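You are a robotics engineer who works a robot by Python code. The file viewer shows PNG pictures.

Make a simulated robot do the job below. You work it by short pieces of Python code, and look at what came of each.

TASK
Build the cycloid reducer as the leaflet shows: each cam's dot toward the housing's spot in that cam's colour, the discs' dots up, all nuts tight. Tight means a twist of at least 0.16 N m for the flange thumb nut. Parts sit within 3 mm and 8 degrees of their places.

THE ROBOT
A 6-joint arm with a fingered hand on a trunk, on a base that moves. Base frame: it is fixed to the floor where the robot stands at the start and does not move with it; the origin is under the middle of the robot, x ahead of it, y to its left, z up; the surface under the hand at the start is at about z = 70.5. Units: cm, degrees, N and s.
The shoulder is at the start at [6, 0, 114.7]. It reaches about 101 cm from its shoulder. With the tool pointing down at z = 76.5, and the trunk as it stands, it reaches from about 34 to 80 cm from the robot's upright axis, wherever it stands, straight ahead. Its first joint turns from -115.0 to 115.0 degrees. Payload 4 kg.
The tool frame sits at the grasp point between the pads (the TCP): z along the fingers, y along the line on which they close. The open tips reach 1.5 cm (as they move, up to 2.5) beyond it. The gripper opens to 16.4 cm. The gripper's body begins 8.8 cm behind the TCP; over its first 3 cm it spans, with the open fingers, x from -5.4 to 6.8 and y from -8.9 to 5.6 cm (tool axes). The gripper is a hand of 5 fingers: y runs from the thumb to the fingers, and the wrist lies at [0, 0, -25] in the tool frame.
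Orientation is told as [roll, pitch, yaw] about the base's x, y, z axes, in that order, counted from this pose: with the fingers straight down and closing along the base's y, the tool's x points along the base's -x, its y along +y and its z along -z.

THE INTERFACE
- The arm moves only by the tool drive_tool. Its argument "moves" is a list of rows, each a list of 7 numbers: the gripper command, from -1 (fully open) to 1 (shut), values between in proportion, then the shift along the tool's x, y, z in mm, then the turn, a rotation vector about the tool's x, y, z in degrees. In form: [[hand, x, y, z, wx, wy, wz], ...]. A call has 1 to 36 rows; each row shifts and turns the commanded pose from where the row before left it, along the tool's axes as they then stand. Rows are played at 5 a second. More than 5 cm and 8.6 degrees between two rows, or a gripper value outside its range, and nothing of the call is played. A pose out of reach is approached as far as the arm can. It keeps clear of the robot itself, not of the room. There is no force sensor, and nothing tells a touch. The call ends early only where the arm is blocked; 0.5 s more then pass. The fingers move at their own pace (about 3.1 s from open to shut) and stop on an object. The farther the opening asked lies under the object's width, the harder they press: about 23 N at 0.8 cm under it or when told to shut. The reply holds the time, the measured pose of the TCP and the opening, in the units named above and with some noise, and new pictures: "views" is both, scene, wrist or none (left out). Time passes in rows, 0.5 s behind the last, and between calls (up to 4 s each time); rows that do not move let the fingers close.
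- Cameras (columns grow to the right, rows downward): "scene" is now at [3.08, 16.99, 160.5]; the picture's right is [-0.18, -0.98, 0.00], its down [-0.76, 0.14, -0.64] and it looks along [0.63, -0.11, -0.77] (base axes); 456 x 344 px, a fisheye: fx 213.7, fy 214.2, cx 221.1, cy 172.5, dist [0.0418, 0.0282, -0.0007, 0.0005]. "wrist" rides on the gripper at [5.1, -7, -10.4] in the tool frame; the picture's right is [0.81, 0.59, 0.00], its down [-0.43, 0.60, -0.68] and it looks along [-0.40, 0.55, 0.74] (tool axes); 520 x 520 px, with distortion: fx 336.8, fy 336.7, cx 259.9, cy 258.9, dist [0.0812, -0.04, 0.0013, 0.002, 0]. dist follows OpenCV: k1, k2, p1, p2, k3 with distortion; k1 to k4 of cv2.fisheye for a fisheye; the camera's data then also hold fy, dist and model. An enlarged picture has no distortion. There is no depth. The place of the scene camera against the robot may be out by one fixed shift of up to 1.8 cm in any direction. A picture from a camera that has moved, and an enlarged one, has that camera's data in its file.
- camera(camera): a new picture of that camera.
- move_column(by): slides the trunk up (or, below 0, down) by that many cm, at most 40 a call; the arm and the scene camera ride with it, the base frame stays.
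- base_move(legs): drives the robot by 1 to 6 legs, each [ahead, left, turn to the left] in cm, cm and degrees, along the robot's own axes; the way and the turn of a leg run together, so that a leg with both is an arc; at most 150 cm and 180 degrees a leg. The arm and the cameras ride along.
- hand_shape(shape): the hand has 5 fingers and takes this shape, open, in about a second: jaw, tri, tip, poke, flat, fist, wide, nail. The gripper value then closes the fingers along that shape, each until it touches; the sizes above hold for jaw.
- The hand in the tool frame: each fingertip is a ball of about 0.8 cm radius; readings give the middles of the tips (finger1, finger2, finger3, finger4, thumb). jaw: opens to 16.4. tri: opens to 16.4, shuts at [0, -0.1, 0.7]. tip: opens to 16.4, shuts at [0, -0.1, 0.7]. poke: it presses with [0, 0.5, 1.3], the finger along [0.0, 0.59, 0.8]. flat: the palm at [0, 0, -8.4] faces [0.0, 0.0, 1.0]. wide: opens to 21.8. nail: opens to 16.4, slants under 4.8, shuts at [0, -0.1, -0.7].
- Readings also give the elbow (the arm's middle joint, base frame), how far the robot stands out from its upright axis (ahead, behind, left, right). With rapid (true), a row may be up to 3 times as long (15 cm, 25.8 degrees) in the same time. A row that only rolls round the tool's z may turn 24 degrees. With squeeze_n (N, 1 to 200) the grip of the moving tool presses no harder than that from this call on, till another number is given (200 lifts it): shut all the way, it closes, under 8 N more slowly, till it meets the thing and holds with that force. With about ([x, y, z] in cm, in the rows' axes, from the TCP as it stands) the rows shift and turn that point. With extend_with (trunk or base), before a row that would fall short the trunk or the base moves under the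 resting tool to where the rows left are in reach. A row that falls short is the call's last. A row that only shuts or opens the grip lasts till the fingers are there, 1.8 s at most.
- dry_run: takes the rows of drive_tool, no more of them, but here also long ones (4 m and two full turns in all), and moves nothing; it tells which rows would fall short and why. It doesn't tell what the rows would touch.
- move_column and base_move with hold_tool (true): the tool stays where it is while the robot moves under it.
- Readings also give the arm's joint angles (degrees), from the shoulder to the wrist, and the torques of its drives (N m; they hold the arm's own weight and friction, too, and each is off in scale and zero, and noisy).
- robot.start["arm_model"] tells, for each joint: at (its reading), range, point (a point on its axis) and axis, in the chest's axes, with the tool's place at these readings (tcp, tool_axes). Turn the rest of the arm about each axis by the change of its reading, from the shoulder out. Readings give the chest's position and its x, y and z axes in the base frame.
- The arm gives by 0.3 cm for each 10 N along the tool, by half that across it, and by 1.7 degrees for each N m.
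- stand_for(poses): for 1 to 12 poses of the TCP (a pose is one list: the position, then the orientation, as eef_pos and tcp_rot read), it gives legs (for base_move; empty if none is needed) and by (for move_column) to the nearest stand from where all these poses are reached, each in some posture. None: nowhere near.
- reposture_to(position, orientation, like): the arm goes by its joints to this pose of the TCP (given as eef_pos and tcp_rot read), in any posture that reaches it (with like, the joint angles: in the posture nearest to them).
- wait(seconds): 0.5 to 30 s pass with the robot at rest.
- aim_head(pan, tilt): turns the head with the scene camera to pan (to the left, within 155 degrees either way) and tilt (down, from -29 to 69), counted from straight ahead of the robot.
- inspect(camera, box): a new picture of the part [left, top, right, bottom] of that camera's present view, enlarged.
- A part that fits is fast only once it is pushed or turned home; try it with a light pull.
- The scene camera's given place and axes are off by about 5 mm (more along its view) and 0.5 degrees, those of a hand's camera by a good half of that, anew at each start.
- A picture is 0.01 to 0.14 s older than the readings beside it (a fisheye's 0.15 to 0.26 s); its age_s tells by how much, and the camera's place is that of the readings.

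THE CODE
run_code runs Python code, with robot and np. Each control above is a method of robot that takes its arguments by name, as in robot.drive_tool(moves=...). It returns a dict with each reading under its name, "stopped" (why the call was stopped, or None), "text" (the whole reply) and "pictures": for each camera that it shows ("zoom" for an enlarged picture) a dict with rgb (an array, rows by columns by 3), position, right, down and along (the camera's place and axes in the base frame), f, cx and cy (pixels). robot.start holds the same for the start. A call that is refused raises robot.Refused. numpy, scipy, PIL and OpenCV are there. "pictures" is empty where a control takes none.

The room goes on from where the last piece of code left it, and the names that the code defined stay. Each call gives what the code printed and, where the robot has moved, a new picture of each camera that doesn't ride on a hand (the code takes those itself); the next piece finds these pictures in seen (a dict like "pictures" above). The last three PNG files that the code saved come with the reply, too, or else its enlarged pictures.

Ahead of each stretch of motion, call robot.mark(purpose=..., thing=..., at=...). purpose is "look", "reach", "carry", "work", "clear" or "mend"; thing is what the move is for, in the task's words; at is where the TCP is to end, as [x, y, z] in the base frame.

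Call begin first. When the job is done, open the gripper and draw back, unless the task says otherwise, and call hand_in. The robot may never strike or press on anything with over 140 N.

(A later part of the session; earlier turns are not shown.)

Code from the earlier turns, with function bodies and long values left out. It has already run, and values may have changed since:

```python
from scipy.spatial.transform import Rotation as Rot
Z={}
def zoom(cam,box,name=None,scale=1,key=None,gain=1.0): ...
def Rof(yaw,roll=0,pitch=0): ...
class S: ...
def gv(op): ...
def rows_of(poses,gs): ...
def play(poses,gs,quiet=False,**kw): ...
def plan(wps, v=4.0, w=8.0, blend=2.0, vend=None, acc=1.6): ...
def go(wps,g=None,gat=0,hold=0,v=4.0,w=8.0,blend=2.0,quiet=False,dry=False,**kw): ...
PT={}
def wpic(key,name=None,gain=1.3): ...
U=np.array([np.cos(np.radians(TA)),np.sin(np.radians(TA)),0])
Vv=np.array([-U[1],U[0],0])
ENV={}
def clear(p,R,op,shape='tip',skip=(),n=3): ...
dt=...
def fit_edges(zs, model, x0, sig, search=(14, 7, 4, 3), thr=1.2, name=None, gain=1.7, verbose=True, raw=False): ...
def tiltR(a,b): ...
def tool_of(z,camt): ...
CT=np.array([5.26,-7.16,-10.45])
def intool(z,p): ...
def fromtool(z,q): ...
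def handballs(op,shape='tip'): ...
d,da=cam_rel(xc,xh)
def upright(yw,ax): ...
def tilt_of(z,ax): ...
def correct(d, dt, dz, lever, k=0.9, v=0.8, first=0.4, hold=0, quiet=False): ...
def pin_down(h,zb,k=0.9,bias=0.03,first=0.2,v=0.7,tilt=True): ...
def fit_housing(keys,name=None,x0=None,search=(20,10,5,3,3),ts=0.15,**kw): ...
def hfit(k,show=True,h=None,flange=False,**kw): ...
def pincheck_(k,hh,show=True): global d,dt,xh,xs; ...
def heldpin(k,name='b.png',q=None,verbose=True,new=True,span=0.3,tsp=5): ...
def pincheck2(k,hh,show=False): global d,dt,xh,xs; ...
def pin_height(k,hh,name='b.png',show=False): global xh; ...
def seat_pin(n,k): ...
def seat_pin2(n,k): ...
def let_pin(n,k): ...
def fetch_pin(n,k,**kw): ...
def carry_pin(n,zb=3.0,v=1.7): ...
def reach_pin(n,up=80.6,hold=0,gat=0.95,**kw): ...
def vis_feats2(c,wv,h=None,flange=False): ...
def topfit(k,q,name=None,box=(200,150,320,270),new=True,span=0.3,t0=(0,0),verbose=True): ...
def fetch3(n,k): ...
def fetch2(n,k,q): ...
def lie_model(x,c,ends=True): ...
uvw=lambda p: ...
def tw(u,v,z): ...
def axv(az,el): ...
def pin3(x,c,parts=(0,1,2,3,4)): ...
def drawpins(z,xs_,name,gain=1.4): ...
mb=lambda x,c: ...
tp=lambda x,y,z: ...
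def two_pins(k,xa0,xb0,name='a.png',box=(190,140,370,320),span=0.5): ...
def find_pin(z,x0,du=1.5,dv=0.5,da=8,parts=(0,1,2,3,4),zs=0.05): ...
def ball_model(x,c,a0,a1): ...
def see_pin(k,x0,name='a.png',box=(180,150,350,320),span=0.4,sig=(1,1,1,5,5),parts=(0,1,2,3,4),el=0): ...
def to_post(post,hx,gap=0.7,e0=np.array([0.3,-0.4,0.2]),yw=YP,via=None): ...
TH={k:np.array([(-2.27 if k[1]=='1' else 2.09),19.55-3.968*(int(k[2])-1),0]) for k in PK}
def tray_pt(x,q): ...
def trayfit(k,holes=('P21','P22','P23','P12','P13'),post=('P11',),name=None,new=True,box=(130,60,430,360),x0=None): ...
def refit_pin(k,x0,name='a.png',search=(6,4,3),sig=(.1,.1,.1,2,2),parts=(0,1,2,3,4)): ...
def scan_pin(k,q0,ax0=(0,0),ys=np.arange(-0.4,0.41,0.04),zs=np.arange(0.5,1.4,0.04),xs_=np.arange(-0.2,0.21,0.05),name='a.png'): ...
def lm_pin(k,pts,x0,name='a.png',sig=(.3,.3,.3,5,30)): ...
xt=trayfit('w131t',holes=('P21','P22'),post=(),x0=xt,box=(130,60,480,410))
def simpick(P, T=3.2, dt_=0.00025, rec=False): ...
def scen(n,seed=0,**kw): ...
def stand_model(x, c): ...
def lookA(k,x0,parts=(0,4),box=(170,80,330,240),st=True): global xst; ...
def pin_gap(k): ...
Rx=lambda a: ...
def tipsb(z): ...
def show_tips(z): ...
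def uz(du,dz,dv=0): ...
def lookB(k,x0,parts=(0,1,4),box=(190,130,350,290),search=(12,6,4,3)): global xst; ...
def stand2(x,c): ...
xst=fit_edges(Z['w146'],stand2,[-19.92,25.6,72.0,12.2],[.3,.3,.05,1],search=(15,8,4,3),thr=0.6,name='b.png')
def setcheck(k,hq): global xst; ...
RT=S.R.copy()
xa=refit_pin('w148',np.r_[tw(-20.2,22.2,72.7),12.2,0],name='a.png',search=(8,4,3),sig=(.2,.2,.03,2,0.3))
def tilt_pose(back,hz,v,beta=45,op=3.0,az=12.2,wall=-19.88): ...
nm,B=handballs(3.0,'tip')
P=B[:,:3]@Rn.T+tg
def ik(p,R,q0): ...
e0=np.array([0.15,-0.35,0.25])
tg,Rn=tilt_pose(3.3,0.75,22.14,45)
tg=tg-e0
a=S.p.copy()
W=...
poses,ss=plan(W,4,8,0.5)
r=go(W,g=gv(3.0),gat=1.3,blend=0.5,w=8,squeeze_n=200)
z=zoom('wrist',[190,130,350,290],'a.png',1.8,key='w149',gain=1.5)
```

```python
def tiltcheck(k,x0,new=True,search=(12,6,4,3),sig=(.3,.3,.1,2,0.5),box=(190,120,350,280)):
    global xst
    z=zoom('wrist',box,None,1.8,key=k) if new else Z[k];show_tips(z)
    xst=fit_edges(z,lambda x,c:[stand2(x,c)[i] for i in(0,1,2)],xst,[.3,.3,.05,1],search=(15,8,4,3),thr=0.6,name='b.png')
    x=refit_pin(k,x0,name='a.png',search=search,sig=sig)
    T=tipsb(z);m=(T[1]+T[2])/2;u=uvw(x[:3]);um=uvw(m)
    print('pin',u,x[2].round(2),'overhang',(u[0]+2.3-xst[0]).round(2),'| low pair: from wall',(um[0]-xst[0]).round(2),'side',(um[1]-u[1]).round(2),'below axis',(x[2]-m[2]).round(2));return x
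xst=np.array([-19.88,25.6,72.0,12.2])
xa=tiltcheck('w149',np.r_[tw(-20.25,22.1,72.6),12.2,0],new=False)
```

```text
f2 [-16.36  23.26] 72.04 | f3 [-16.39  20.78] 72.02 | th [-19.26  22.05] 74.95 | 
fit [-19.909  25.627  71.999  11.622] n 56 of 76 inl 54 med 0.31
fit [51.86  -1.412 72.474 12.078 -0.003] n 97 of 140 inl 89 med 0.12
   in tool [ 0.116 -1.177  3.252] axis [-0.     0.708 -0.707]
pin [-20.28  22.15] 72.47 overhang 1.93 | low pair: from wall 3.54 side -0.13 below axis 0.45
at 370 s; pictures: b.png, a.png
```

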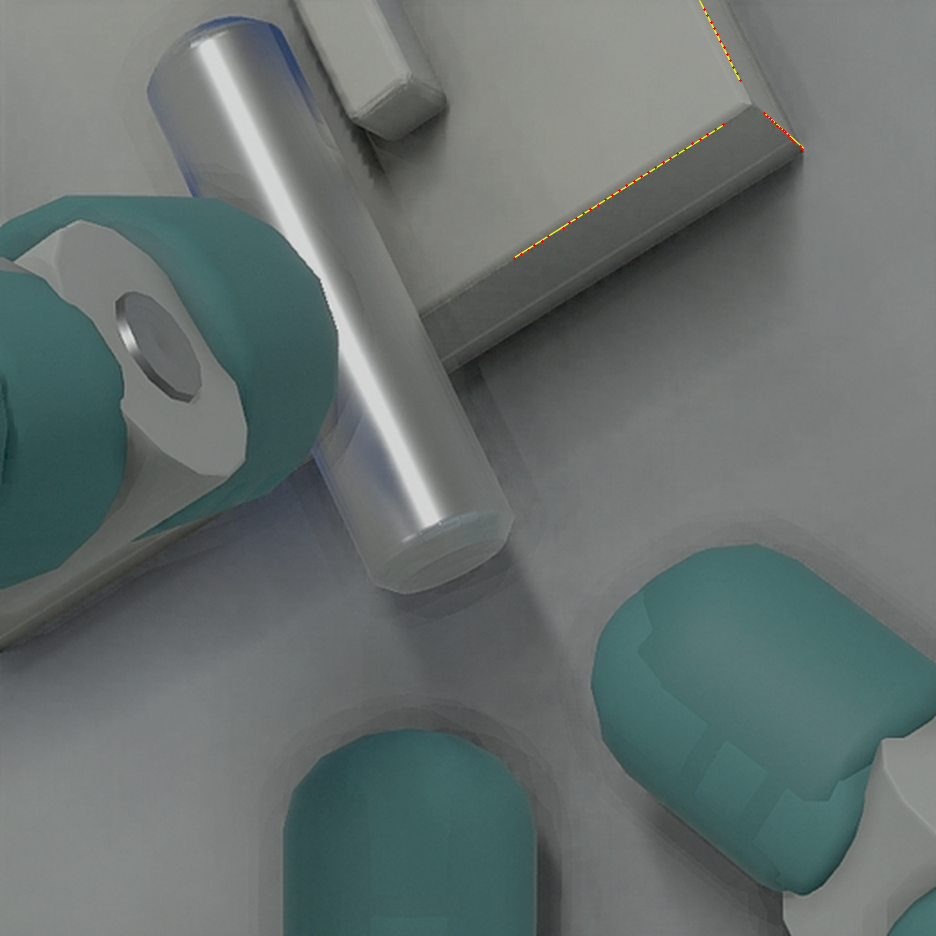

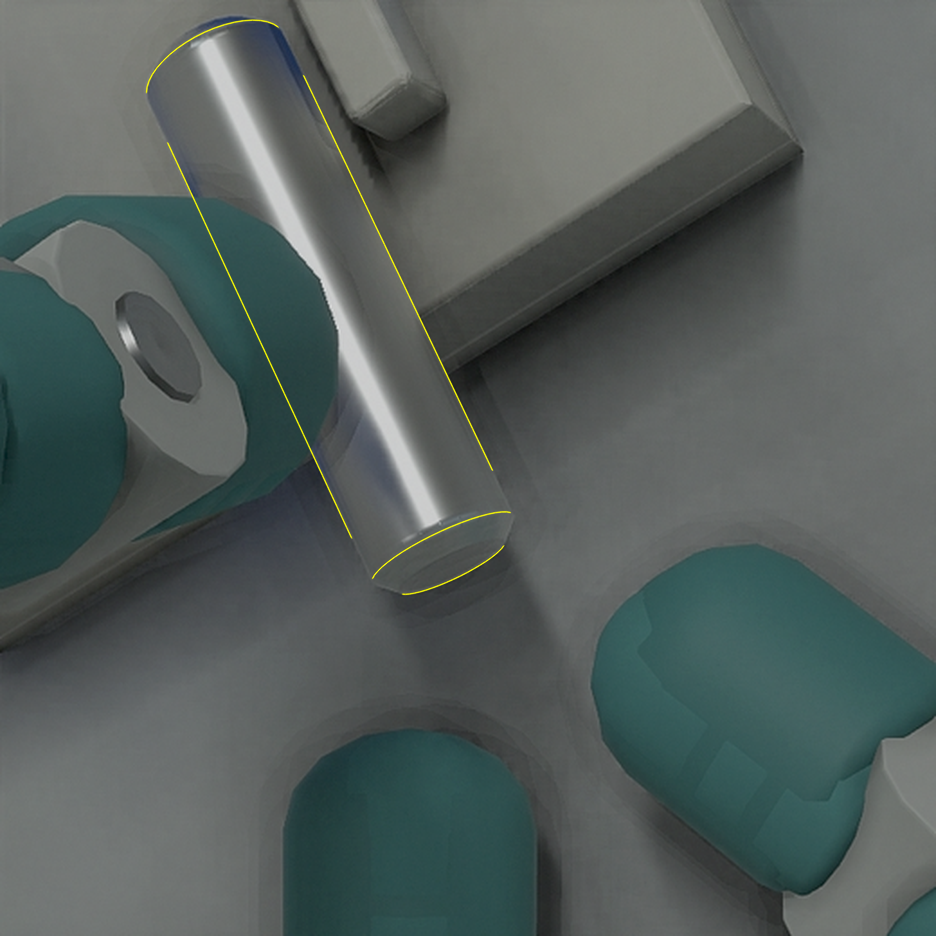

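```python
P0_=S.p.copy();RT=S.R.copy()
r=go([(uz(-0.6,-0.45,0.15),None,0.6),(uz(-2.15,-0.48,0.15),None,0.6)],blend=0.25);print(r['fingertips'])
xa=tiltcheck('w150',xa)
```

```text
t 371.4 pos [52.53, -1.06, 73.44] rot [-44.8, -0.1, -78.0] open 3.05 err [ 0.13 -0.29  0.34] [-0.1 -0.2 -0.2] stopped None
   j [-15.7, 67.5, 0.0, 82.8, 3.0, 74.3, 2.2] tq [-1.56, -23.69, 0.1, -5.97, 0.08, 1.06, -0.06]
[[11.23, -3.63, -1.01], [1.22, 1.78, 0.64], [-1.37, 1.75, 0.7], [-10.93, -3.62, -0.79], [-0.01, -2.32, 0.64]]
f2 [-18.73  23.48] 71.41 | f3 [-18.8   20.89] 71.41 | th [-21.63  22.27] 74.32 | 
fit [-19.934  25.759  71.999  11.92 ] n 68 of 76 inl 68 med 0.1
fit [51.803 -1.289 72.398 13.545  3.386] n 85 of 140 inl 78 med 0.15
   in tool [0.027 0.09  1.209] axis [ 0.025  0.664 -0.747]
pin [-20.31  22.28] 72.4 overhang 1.92 | low pair: from wall 1.17 side -0.09 below axis 0.99
at 371 s; pictures: scene, b.png, a.png
```

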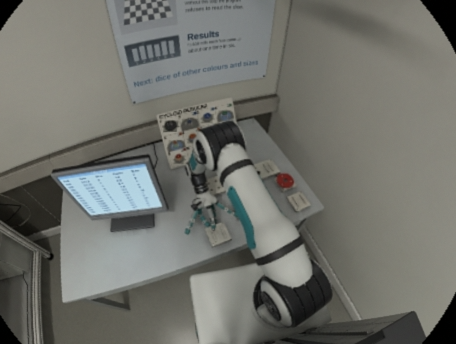

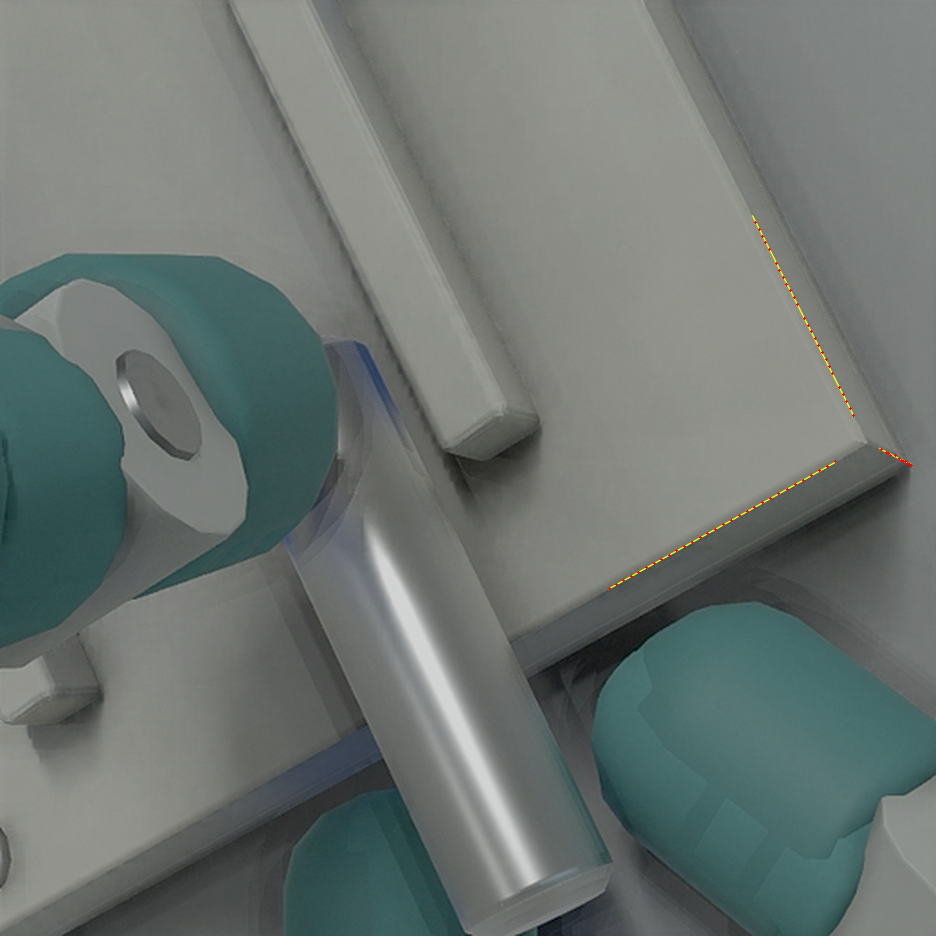

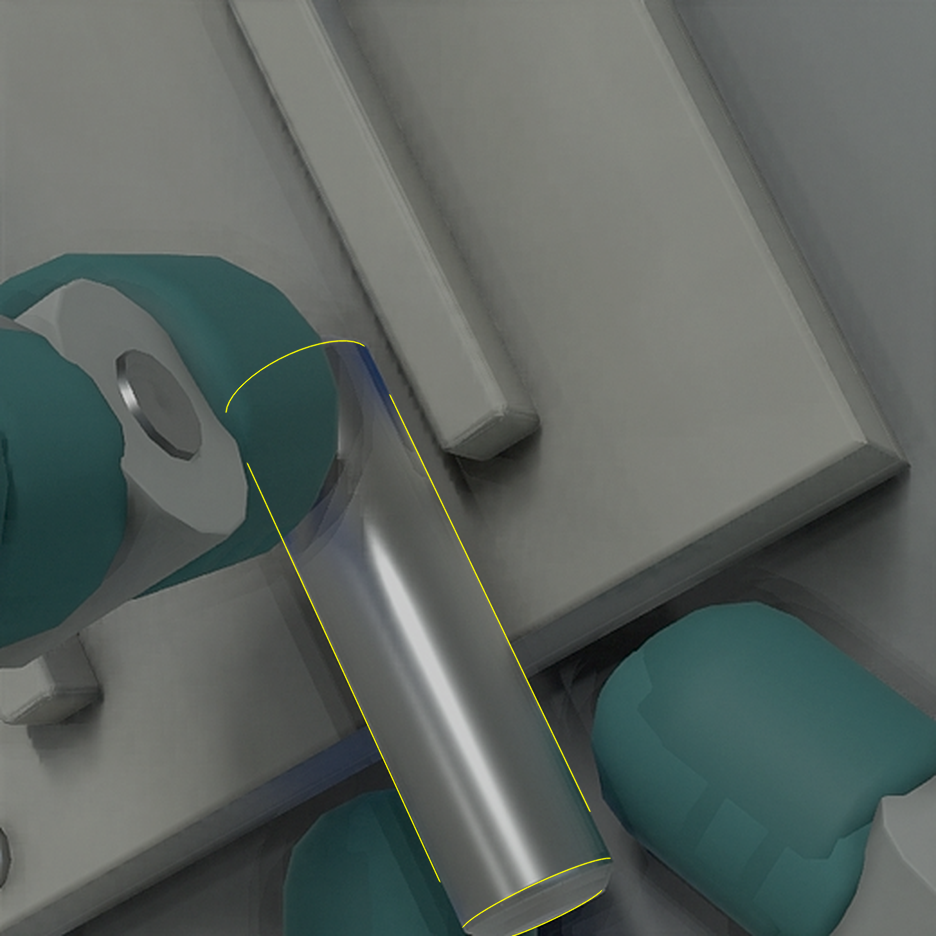

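```python
P0_=S.p.copy();RT=S.R.copy()
pts=[(0.15,0.05),(0.3,0.12),(0.35,0.2),(0.35,0.25),(0.35,0.25),(0.35,0.25)]
r=play([(uz(*q),RT) for q in pts],[gv(2.6),gv(2.0),gv(1.4),1,1,1],squeeze_n=9);print(r['fingertips'])
z=zoom('wrist',[190,140,350,300],'b.png',1.8,key='w151',gain=1.4);show_tips(z)
x0=xa.copy();x0[2]+=0.4;x0[4]=12
xa=see_pin('w151p',x0,box=(190,140,350,300),span=0.3,sig=(1,1,0.3,5,10),el=9)
```

```text
t 373.5 pos [52.93, -1.0, 73.56] rot [-44.8, -0.1, -78.0] open 1.99 err [ 0.19 -0.31  0.21] [-0.1 -0.2 -0.2] stopped None
   j [-15.7, 67.8, 0.0, 81.8, 3.0, 75.1, 2.2] tq [-1.3, -23.75, 0.19, -5.96, 0.11, 0.9, -0.1]
[[9.48, -3.14, 0.18], [0.89, 1.17, 0.55], [-0.85, 1.04, 0.5], [-9.85, -3.23, 0.08], [0.0, -1.35, 0.38]]
f2 [-18.69  23.1 ] 72.16 | f3 [-18.74  21.36] 72.3 | th [-20.35  22.22] 74.07 | 
fit [51.666 -1.402 72.846 13.336 12.161] n 71 of 140 inl 65 med 0.11
   uv [-20.47  22.2 ] in tool [ 0.006 -0.452  1.47 ] axis [ 0.018  0.542 -0.84 ]
at 373 s; pictures: scene, b.png, a.png
```

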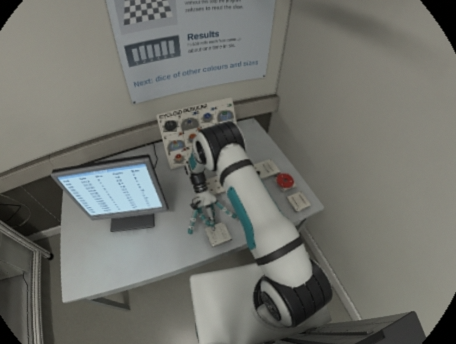

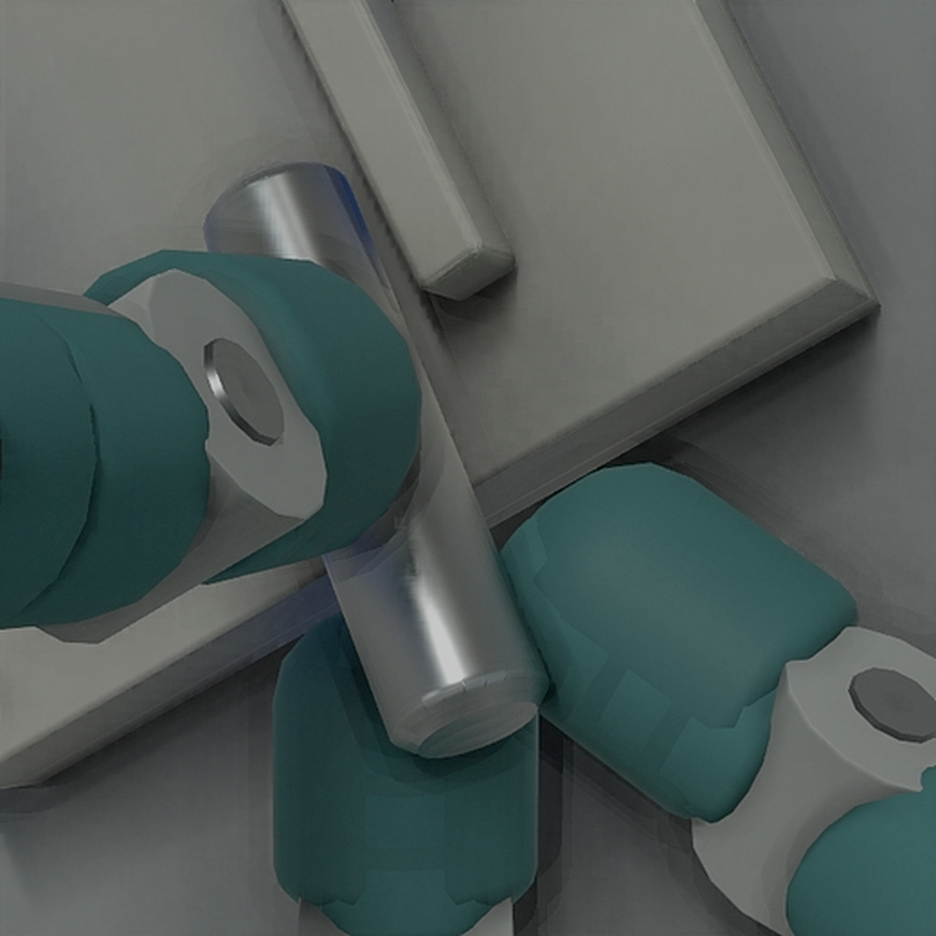

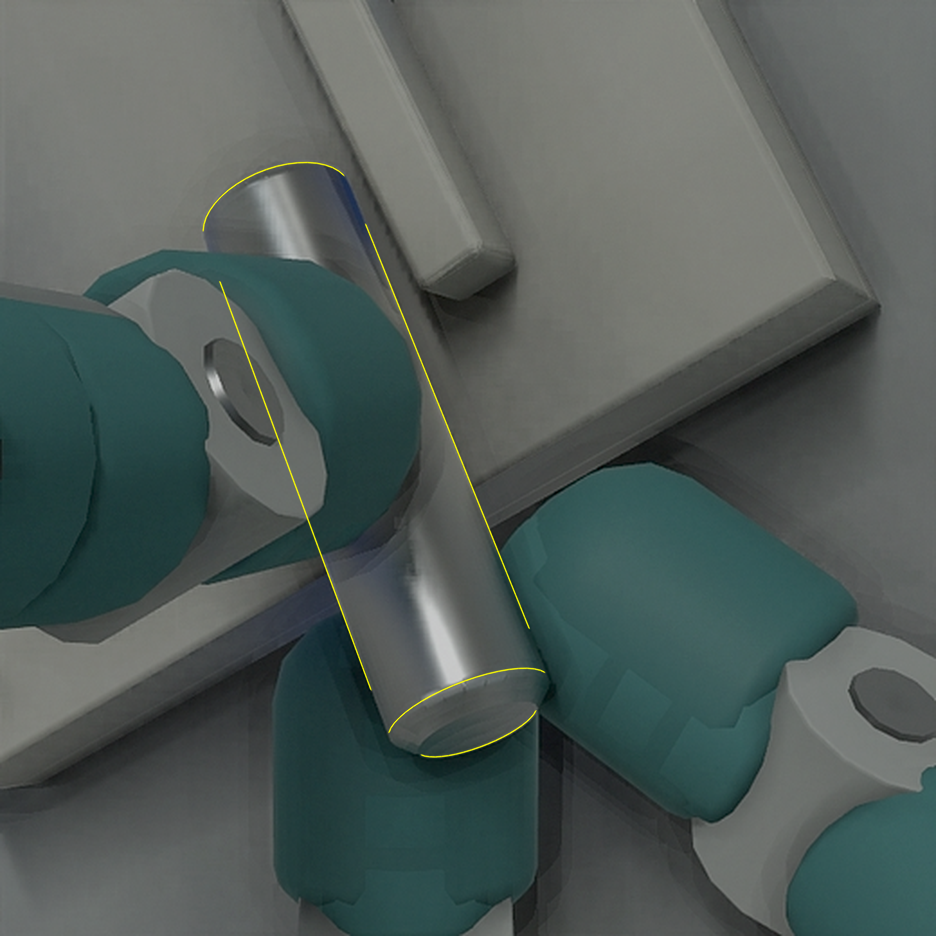

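```python
P0_=S.p.copy();RT=S.R.copy()
pts=[(0,0.2),(-0.1,0.5),(-0.3,0.8)]
r=play([(uz(*q),RT) for q in pts],[1]*3,squeeze_n=14);print(r['fingertips'])
z=zoom('wrist',[190,140,350,300],'b.png',1.8,key='w152',gain=1.4);show_tips(z)
x0=xa.copy();x0[2]+=0.45;x0[4]=27
xa=see_pin('w152p',x0,box=(190,140,350,300),span=0.3,sig=(1,1,0.3,5,10),el=9)
```

```text
t 374.5 pos [52.61, -1.07, 74.61] rot [-44.7, -0.1, -78.0] open 1.84 err [ 0.16 -0.31  0.46] [-0.  -0.3 -0.2] stopped None
   j [-15.7, 66.1, 0.0, 83.5, 3.0, 75.0, 2.2] tq [-1.51, -23.75, 0.23, -6.24, 0.09, 1.2, -0.09]
[[8.97, -2.84, 0.5], [0.78, 0.96, 0.33], [-0.76, 1.06, 0.46], [-9.85, -3.23, 0.08], [-0.07, -1.12, 0.27]]
f2 [-18.99  23.07] 73.51 | f3 [-19.01  21.53] 73.35 | th [-20.42  22.23] 75.02 | 
fit [51.378 -1.405 73.579 12.525 24.582] n 74 of 140 inl 62 med 0.17
   uv [-20.75  22.26] in tool [-0.017 -0.219  1.665] axis [ 0.005  0.351 -0.936]
at 375 s; pictures: scene, b.png, a.png
```

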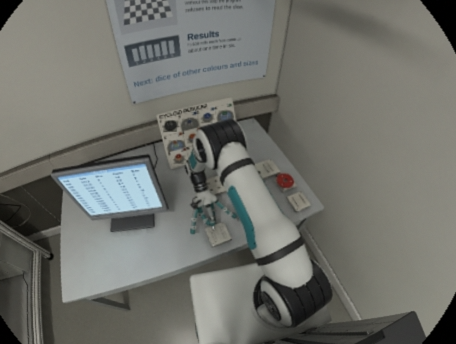

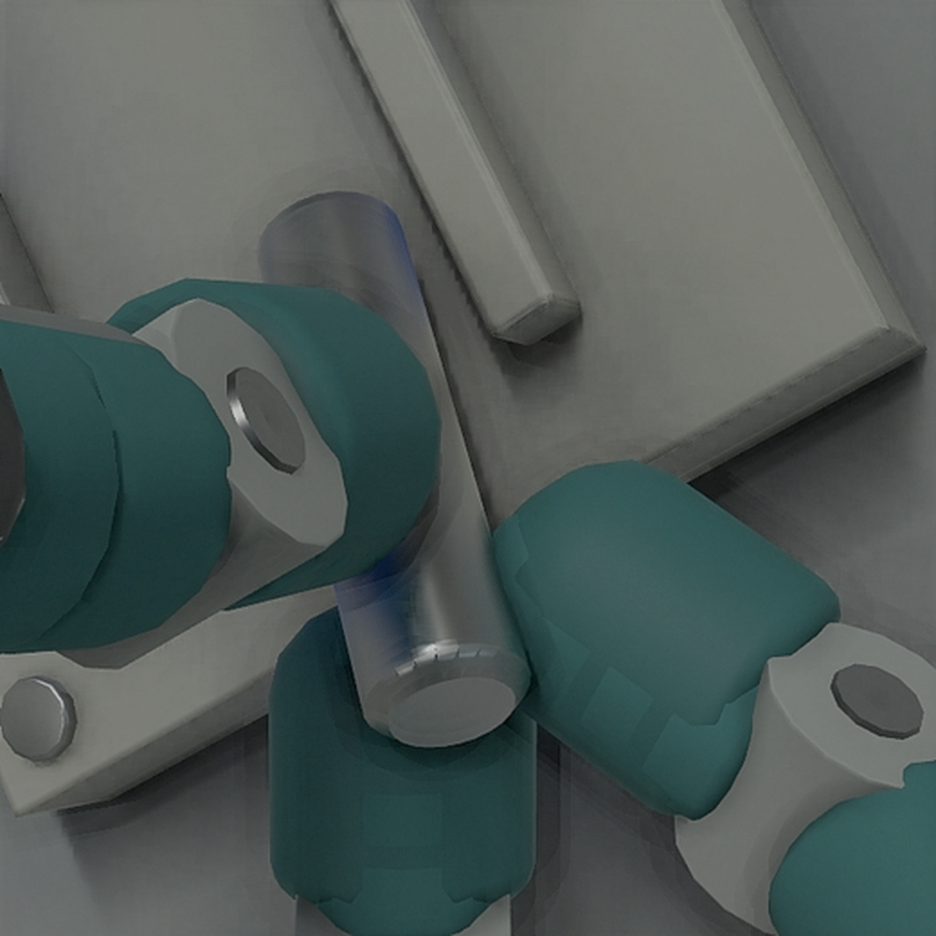

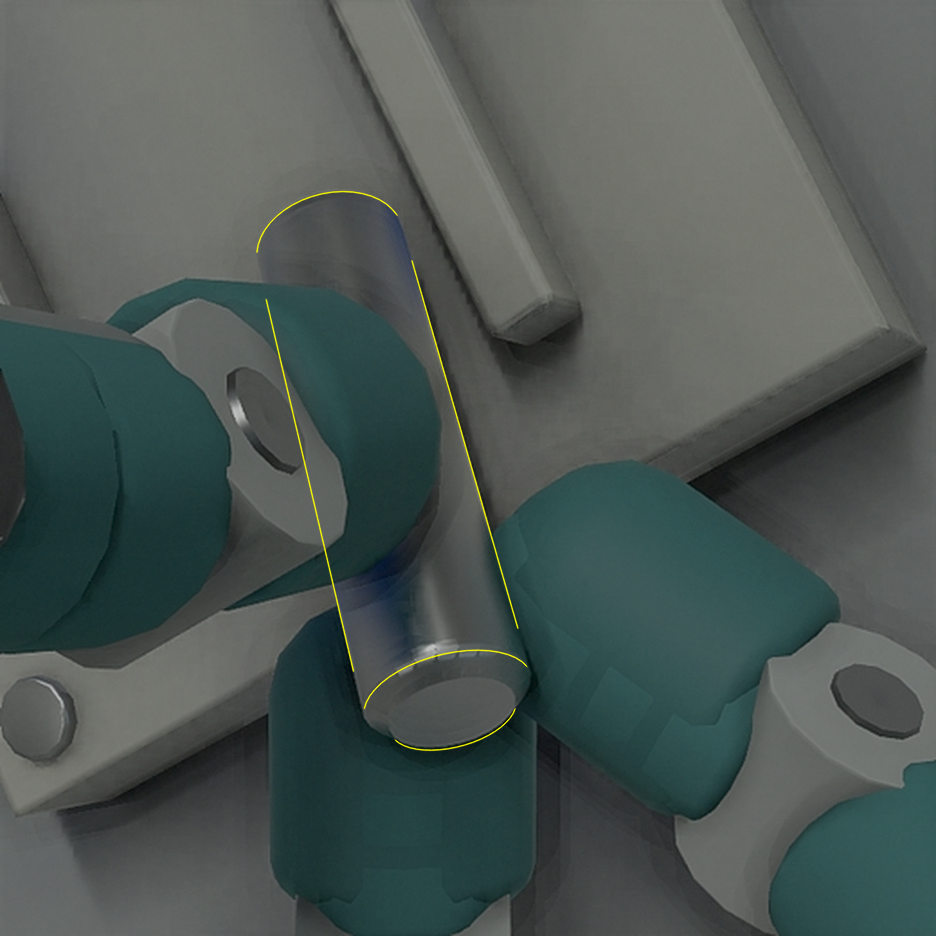

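```python
P0_=S.p.copy();RT=S.R.copy()
pts=[(-0.1,0.25),(-0.3,0.55),(-0.45,0.8),(-0.5,0.85)]
r=play([(uz(*q),RT) for q in pts],[1]*4,squeeze_n=19);print(r['fingertips'])
z=zoom('wrist',[190,140,350,300],'b.png',1.8,key='w153',gain=1.4);show_tips(z)
x0=xa.copy();x0[2]+=0.6;x0[:3]-=0.3*U;x0[4]=34
xa=see_pin('w153p',x0,box=(190,140,350,300),span=0.3,sig=(1,1,0.3,5,10),el=12)
print('foot z',xa[2]-2.15*np.sin(np.radians(xa[4]))-0.597*np.cos(np.radians(xa[4])))
```

```text
t 375.5 pos [52.09, -1.26, 75.39] rot [-44.8, -0.1, -78.0] open 1.83 err [ 0.13 -0.4   0.39] [-0.1 -0.2 -0.2] stopped None
   j [-15.6, 64.4, 0.0, 85.5, 2.9, 74.7, 2.2] tq [-1.27, -23.8, 0.2, -5.95, 0.05, 1.16, -0.13]
[[8.9, -2.89, 0.48], [0.82, 0.89, 0.38], [-0.71, 0.97, 0.39], [-9.85, -3.23, 0.08], [-0.07, -1.12, 0.27]]
f2 [-19.51  23.06] 74.38 | f3 [-19.46  21.53] 74.33 | th [-20.86  22.19] 75.88 | 
fit [50.968 -1.522 74.424 12.859 27.431] n 79 of 140 inl 68 med 0.11
   uv [-21.18  22.23] in tool [-0.    -0.198  1.672] axis [ 0.01   0.304 -0.952]
foot z 72.90333544175627
at 376 s; pictures: scene, b.png, a.png
```

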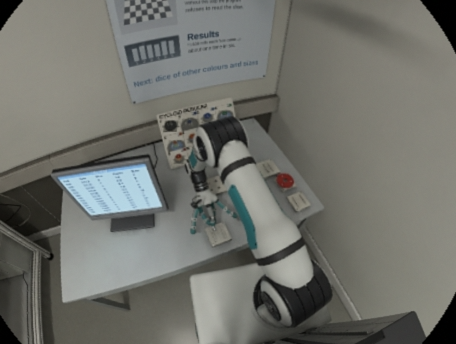

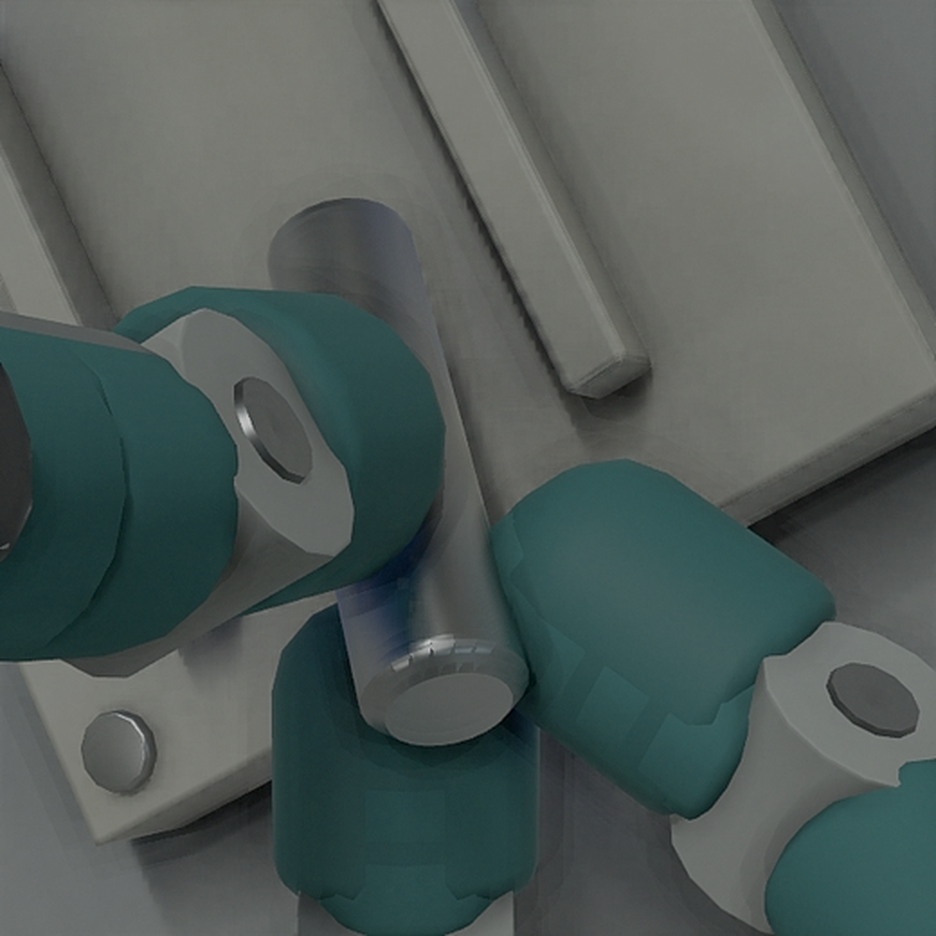

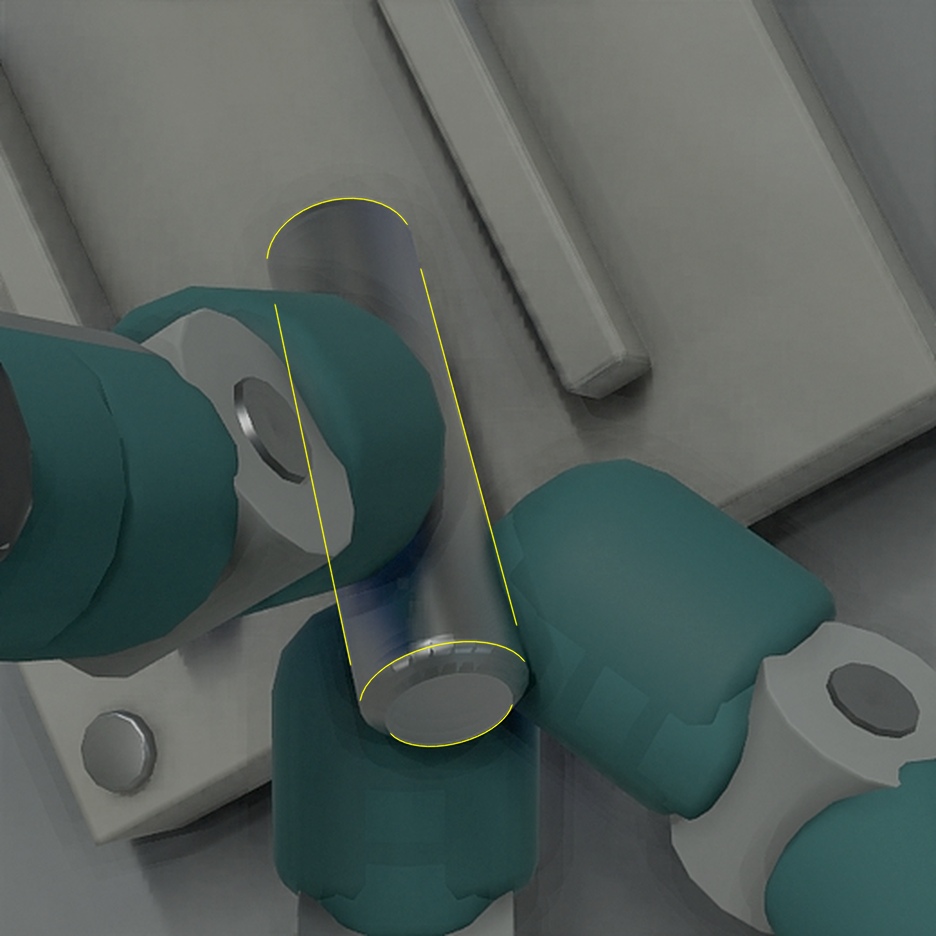

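```python
ENV.pop('pinA',None)
S.ax=np.array([-0.01,-0.29,0.957]);S.ax/=np.linalg.norm(S.ax);S.held=np.array([0.02,0.48,-0.52])
def tray_hover(hole,yw,gap=0.9,e0=np.array([0.25,-0.35,0.25])):
    Rn=upright(yw,S.ax);P=tw(TH[hole][0],TH[hole][1],71.97+gap) if len(TH[hole])==2 else np.r_[PT[hole][:2]+[0.1,0],71.97+gap]
    return P-Rn@(S.held+4.6*S.ax)-e0,Rn
print(TH['P23'],PT['P23'])
tg,Rn=tray_hover('P23',-110);a=S.p.copy()
mid=lambda f:Rot.from_rotvec(f*Rot.from_matrix(Rn@S.R.T).as_rotvec()).as_matrix()@S.R
W=[(a+[0,0,1.5]+0.5*U,mid(0.1),1.0),(np.r_[(a+(tg-a)*0.5)[:2],78.3],mid(0.6),1.6),(tg+[0,0,1.0],Rn,1.6),(tg,None,0.7)]
poses,ss=plan(W,4,6,1.0);e0=np.array([0.25,-0.35,0.25])
print(len(poses),min(clear(p+e0,R,1.2,'held',n=1)[0] for p,R in poses),'foot',[round((p+e0+R@(S.held+4.6*S.ax))[2],1) for p,R in poses])
print(robot.dry_run(moves=rows_of(poses,[1]*len(poses)))['text'])
```

```text
[ 2.09  11.614  0.   ] [75.939 -6.989 75.251]
19 (1.86, 'bstand', 'f2') foot [np.float64(73.7), np.float64(74.2), np.float64(74.3), np.float64(74.3), np.float64(74.4), np.float64(74.5), np.float64(74.5), np.float64(74.6), np.float64(74.8), np.float64(74.7), np.float64(74.6), np.float64(74.4), np.float64(74.3), np.float64(74.2), np.float64(74.1), np.float64(74.0), np.float64(73.8), np.float64(73.5), np.float64(72.9)]
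every row is in reach
fingertips at the last pose, as now bent (base frame): [[76.2, 2.4, 75.7], [76.8, -6.5, 76.8], [76.4, -7.9, 76.8], [69.5, -15.0, 75.8], [74.7, -6.5, 76.3]]
at 376 s; pictures: scene
```

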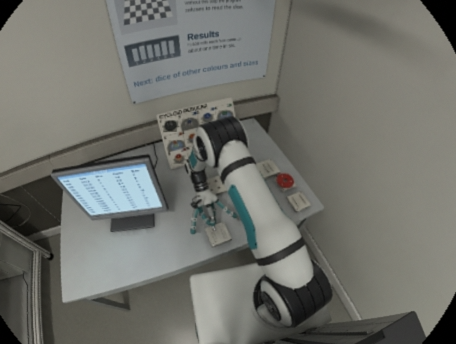

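```python
robot.mark(purpose='mend',thing='ring pin',at=list(tg+e0-[0,0,1.9]))
r=go(W,blend=1.0,w=6);print(r['fingertips'])
wpic('w154f','b.png',1.5)
z=zoom('wrist',[190,140,350,300],'c.png',1.8,key='w154',gain=1.4)
```

```text
t 379.8 pos [75.7, -6.93, 77.03] rot [17.0, 0.9, -109.7] open 1.83 err [ 0.21 -0.38  0.45] [ 0.3 -0.2  0.2] stopped None
   j [-8.6, 51.9, 0.0, 96.1, -24.2, 18.0, 51.1] tq [-1.1, -22.75, 0.21, -7.69, -0.14, -0.34, -0.05]
[[8.9, -2.89, 0.48], [0.68, 0.98, 0.33], [-0.71, 0.97, 0.39], [-9.85, -3.23, 0.08], [-0.07, -1.12, 0.27]]
at 380 s; pictures: scene, b.png, c.png
```

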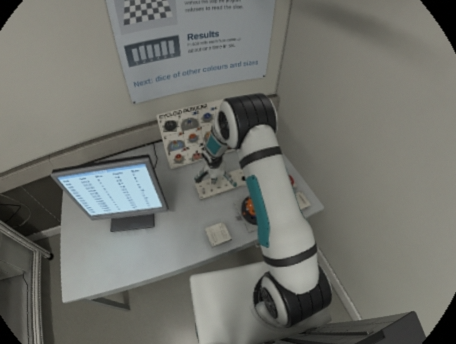

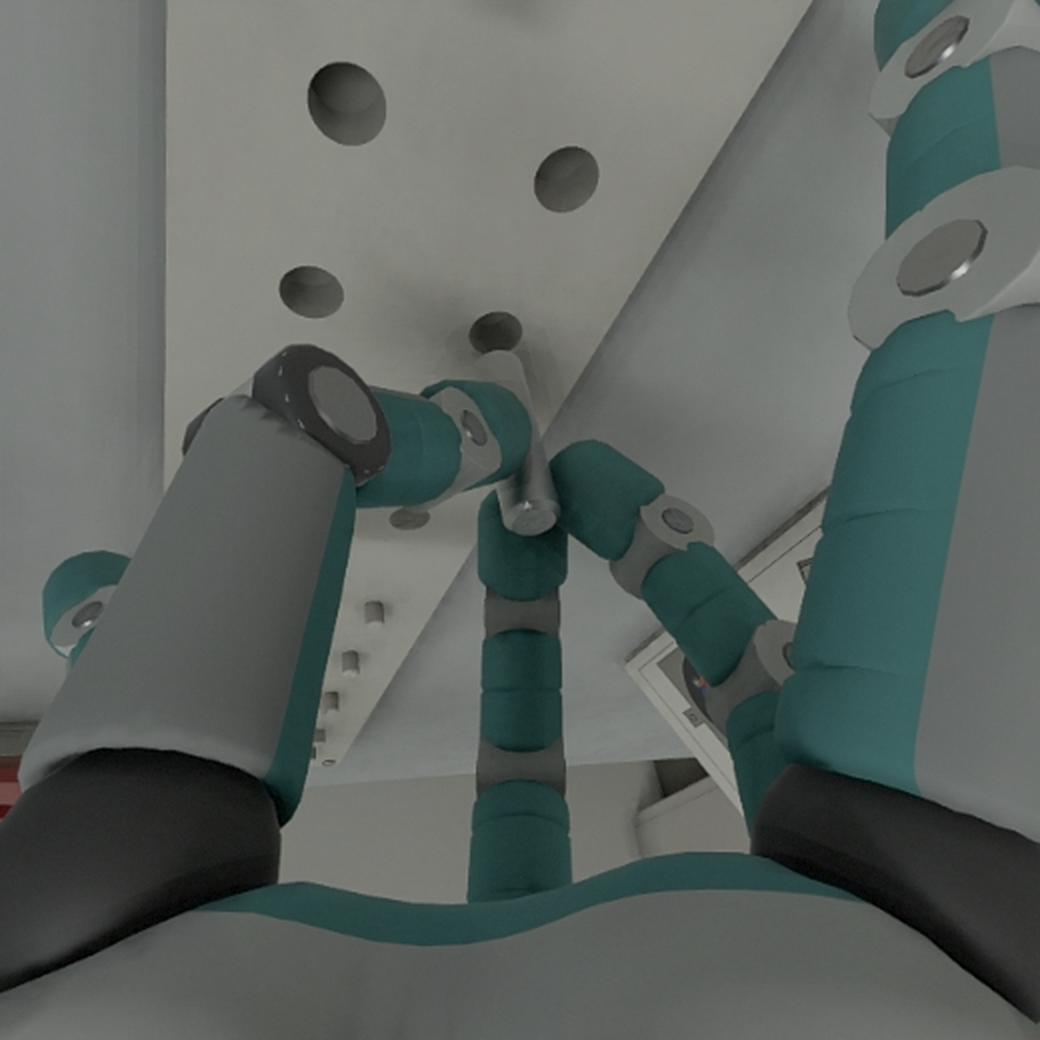

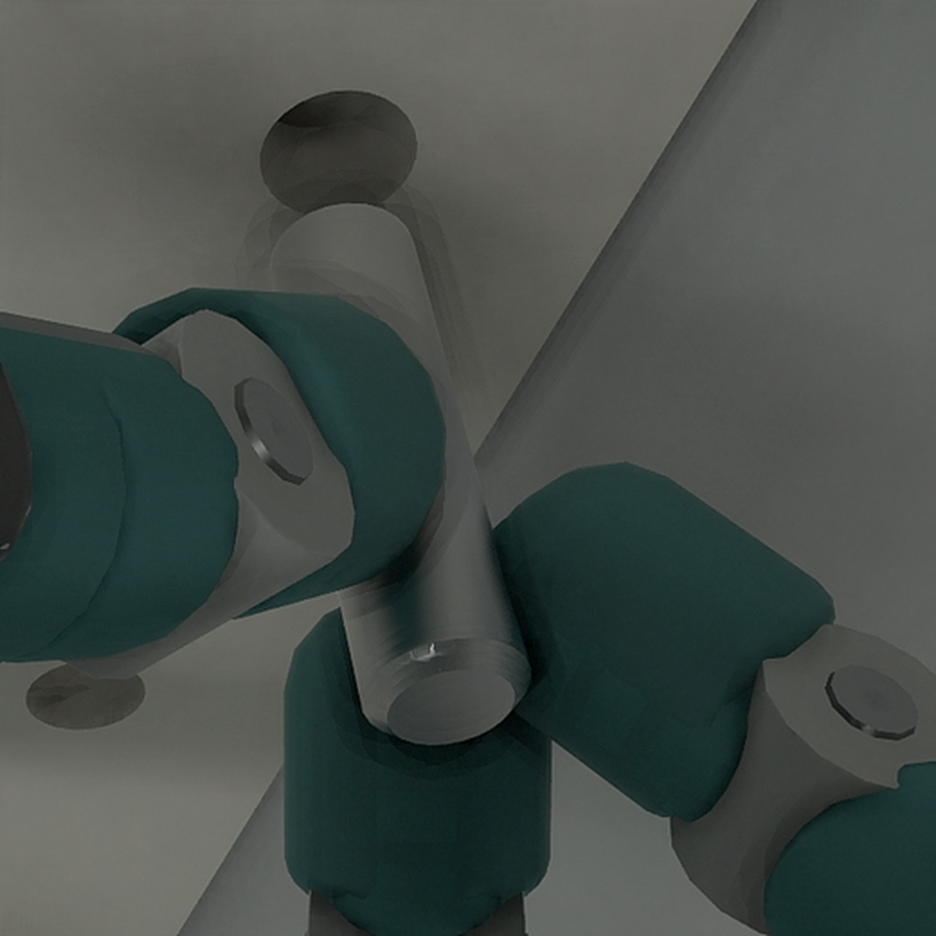

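```python
def pin4(x,c,parts=(0,1,2,3,4)):
    a=tiltR(x[3],x[4])@[0,0,1.];az=np.degrees(np.arctan2(a[1],a[0]));el=np.degrees(np.arcsin(np.clip(a[2],-1,1)))
    return pin3(np.r_[x[:3],az,el],c,parts)
def held4(k,name='a.png',new=True,span=0.1,box=(190,140,350,300),search=(6,4,3)):
    z=zoom('wrist',box,None,1.8,key=k) if new else Z[k];pt,Rt=tool_of(z,CT)
    x0=np.r_[fromtool(z,S.held+2.3*S.ax),tilt_of(z,S.ax)]
    x=fit_edges(z,pin4,x0,[.05,.05,.05,1.5,1.5],search=search,thr=0.5,name=name,gain=1.4)
    a=tiltR(x[3],x[4])@[0,0,1.];S.held=intool(z,x[:3]+2.3*a);S.ax=-Rt.T@a
    print('top in tool',S.held.round(3),'ax',S.ax.round(3),'tilt',x[3:].round(2));return x,x[:3]-2.3*a
def traycheck(k,hole,holes,**kw):
    global xt,xp,d,dt
    xt=trayfit(k+'_t',holes=holes,post=(),name='b.png',box=(120,10,380,270),x0=xt)
    xp,foot=held4(k+'_p',**kw);d=foot-tray_pt(xt,TH[hole]);dt=xp[3:];print('foot off hole',d.round(3))
xt=np.r_[PT['P11'][:2]+[0.1,0],71.95,12.2]
traycheck('w155','P23',('P12','P13','P22','P23'))
```

```text
fit [70.303 -0.139 72.045 11.987] n 110 of 120 inl 108 med 0.15
fit [76.105 -7.103 75.412 -0.369  0.051] n 90 of 140 inl 77 med 0.15
top in tool [ 0.043  0.493 -0.518] ax [-0.02  -0.289  0.957] tilt [-0.37  0.05]
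foot off hole [-0.113 -0.121  1.067]
at 380 s; pictures: b.png, a.png
```

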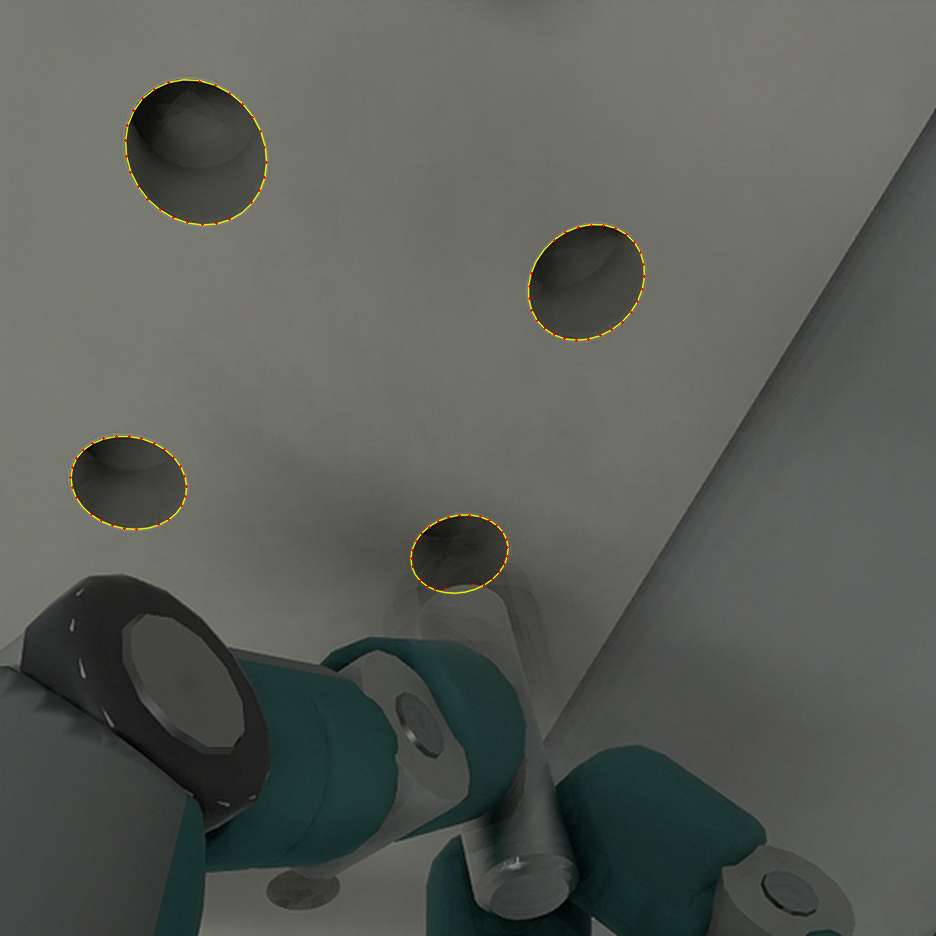

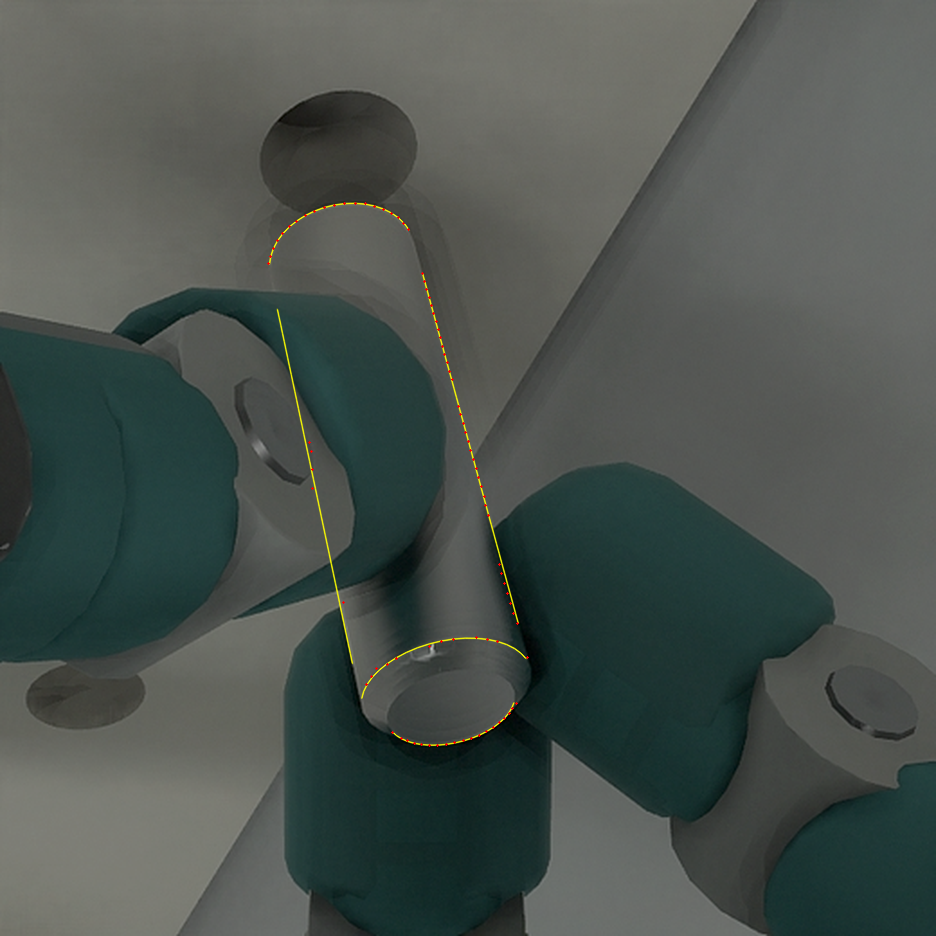

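```python
correct(d,dt*0,0.25-d[2],S.held+4.6*S.ax,k=1.0,v=0.6,first=0.3)
traycheck('w156','P23',('P12','P13','P22'))
z=zoom('wrist',[205,140,285,220],'c.png',1.8,gain=1.5)
```

```text
t 380.5 pos [75.87, -6.7, 76.13] rot [17.0, 0.9, -109.6] open 1.83 err [ 0.26 -0.28  0.36] [ 0.3 -0.2  0.3] stopped None
   j [-8.8, 53.2, 0.0, 95.2, -24.9, 17.7, 51.9] tq [-0.6, -23.33, 0.31, -7.85, 0.01, -0.35, -0.11]
fit [70.221 -0.135 72.026 12.115] n 86 of 90 inl 85 med 0.13
fit [76.182 -6.867 74.575 -0.393  0.151] n 97 of 140 inl 83 med 0.14
top in tool [ 0.037  0.499 -0.508] ax [-0.02  -0.289  0.957] tilt [-0.39  0.15]
foot off hole [0.027 0.096 0.249]
at 381 s; pictures: scene, b.png, a.png, c.png
```

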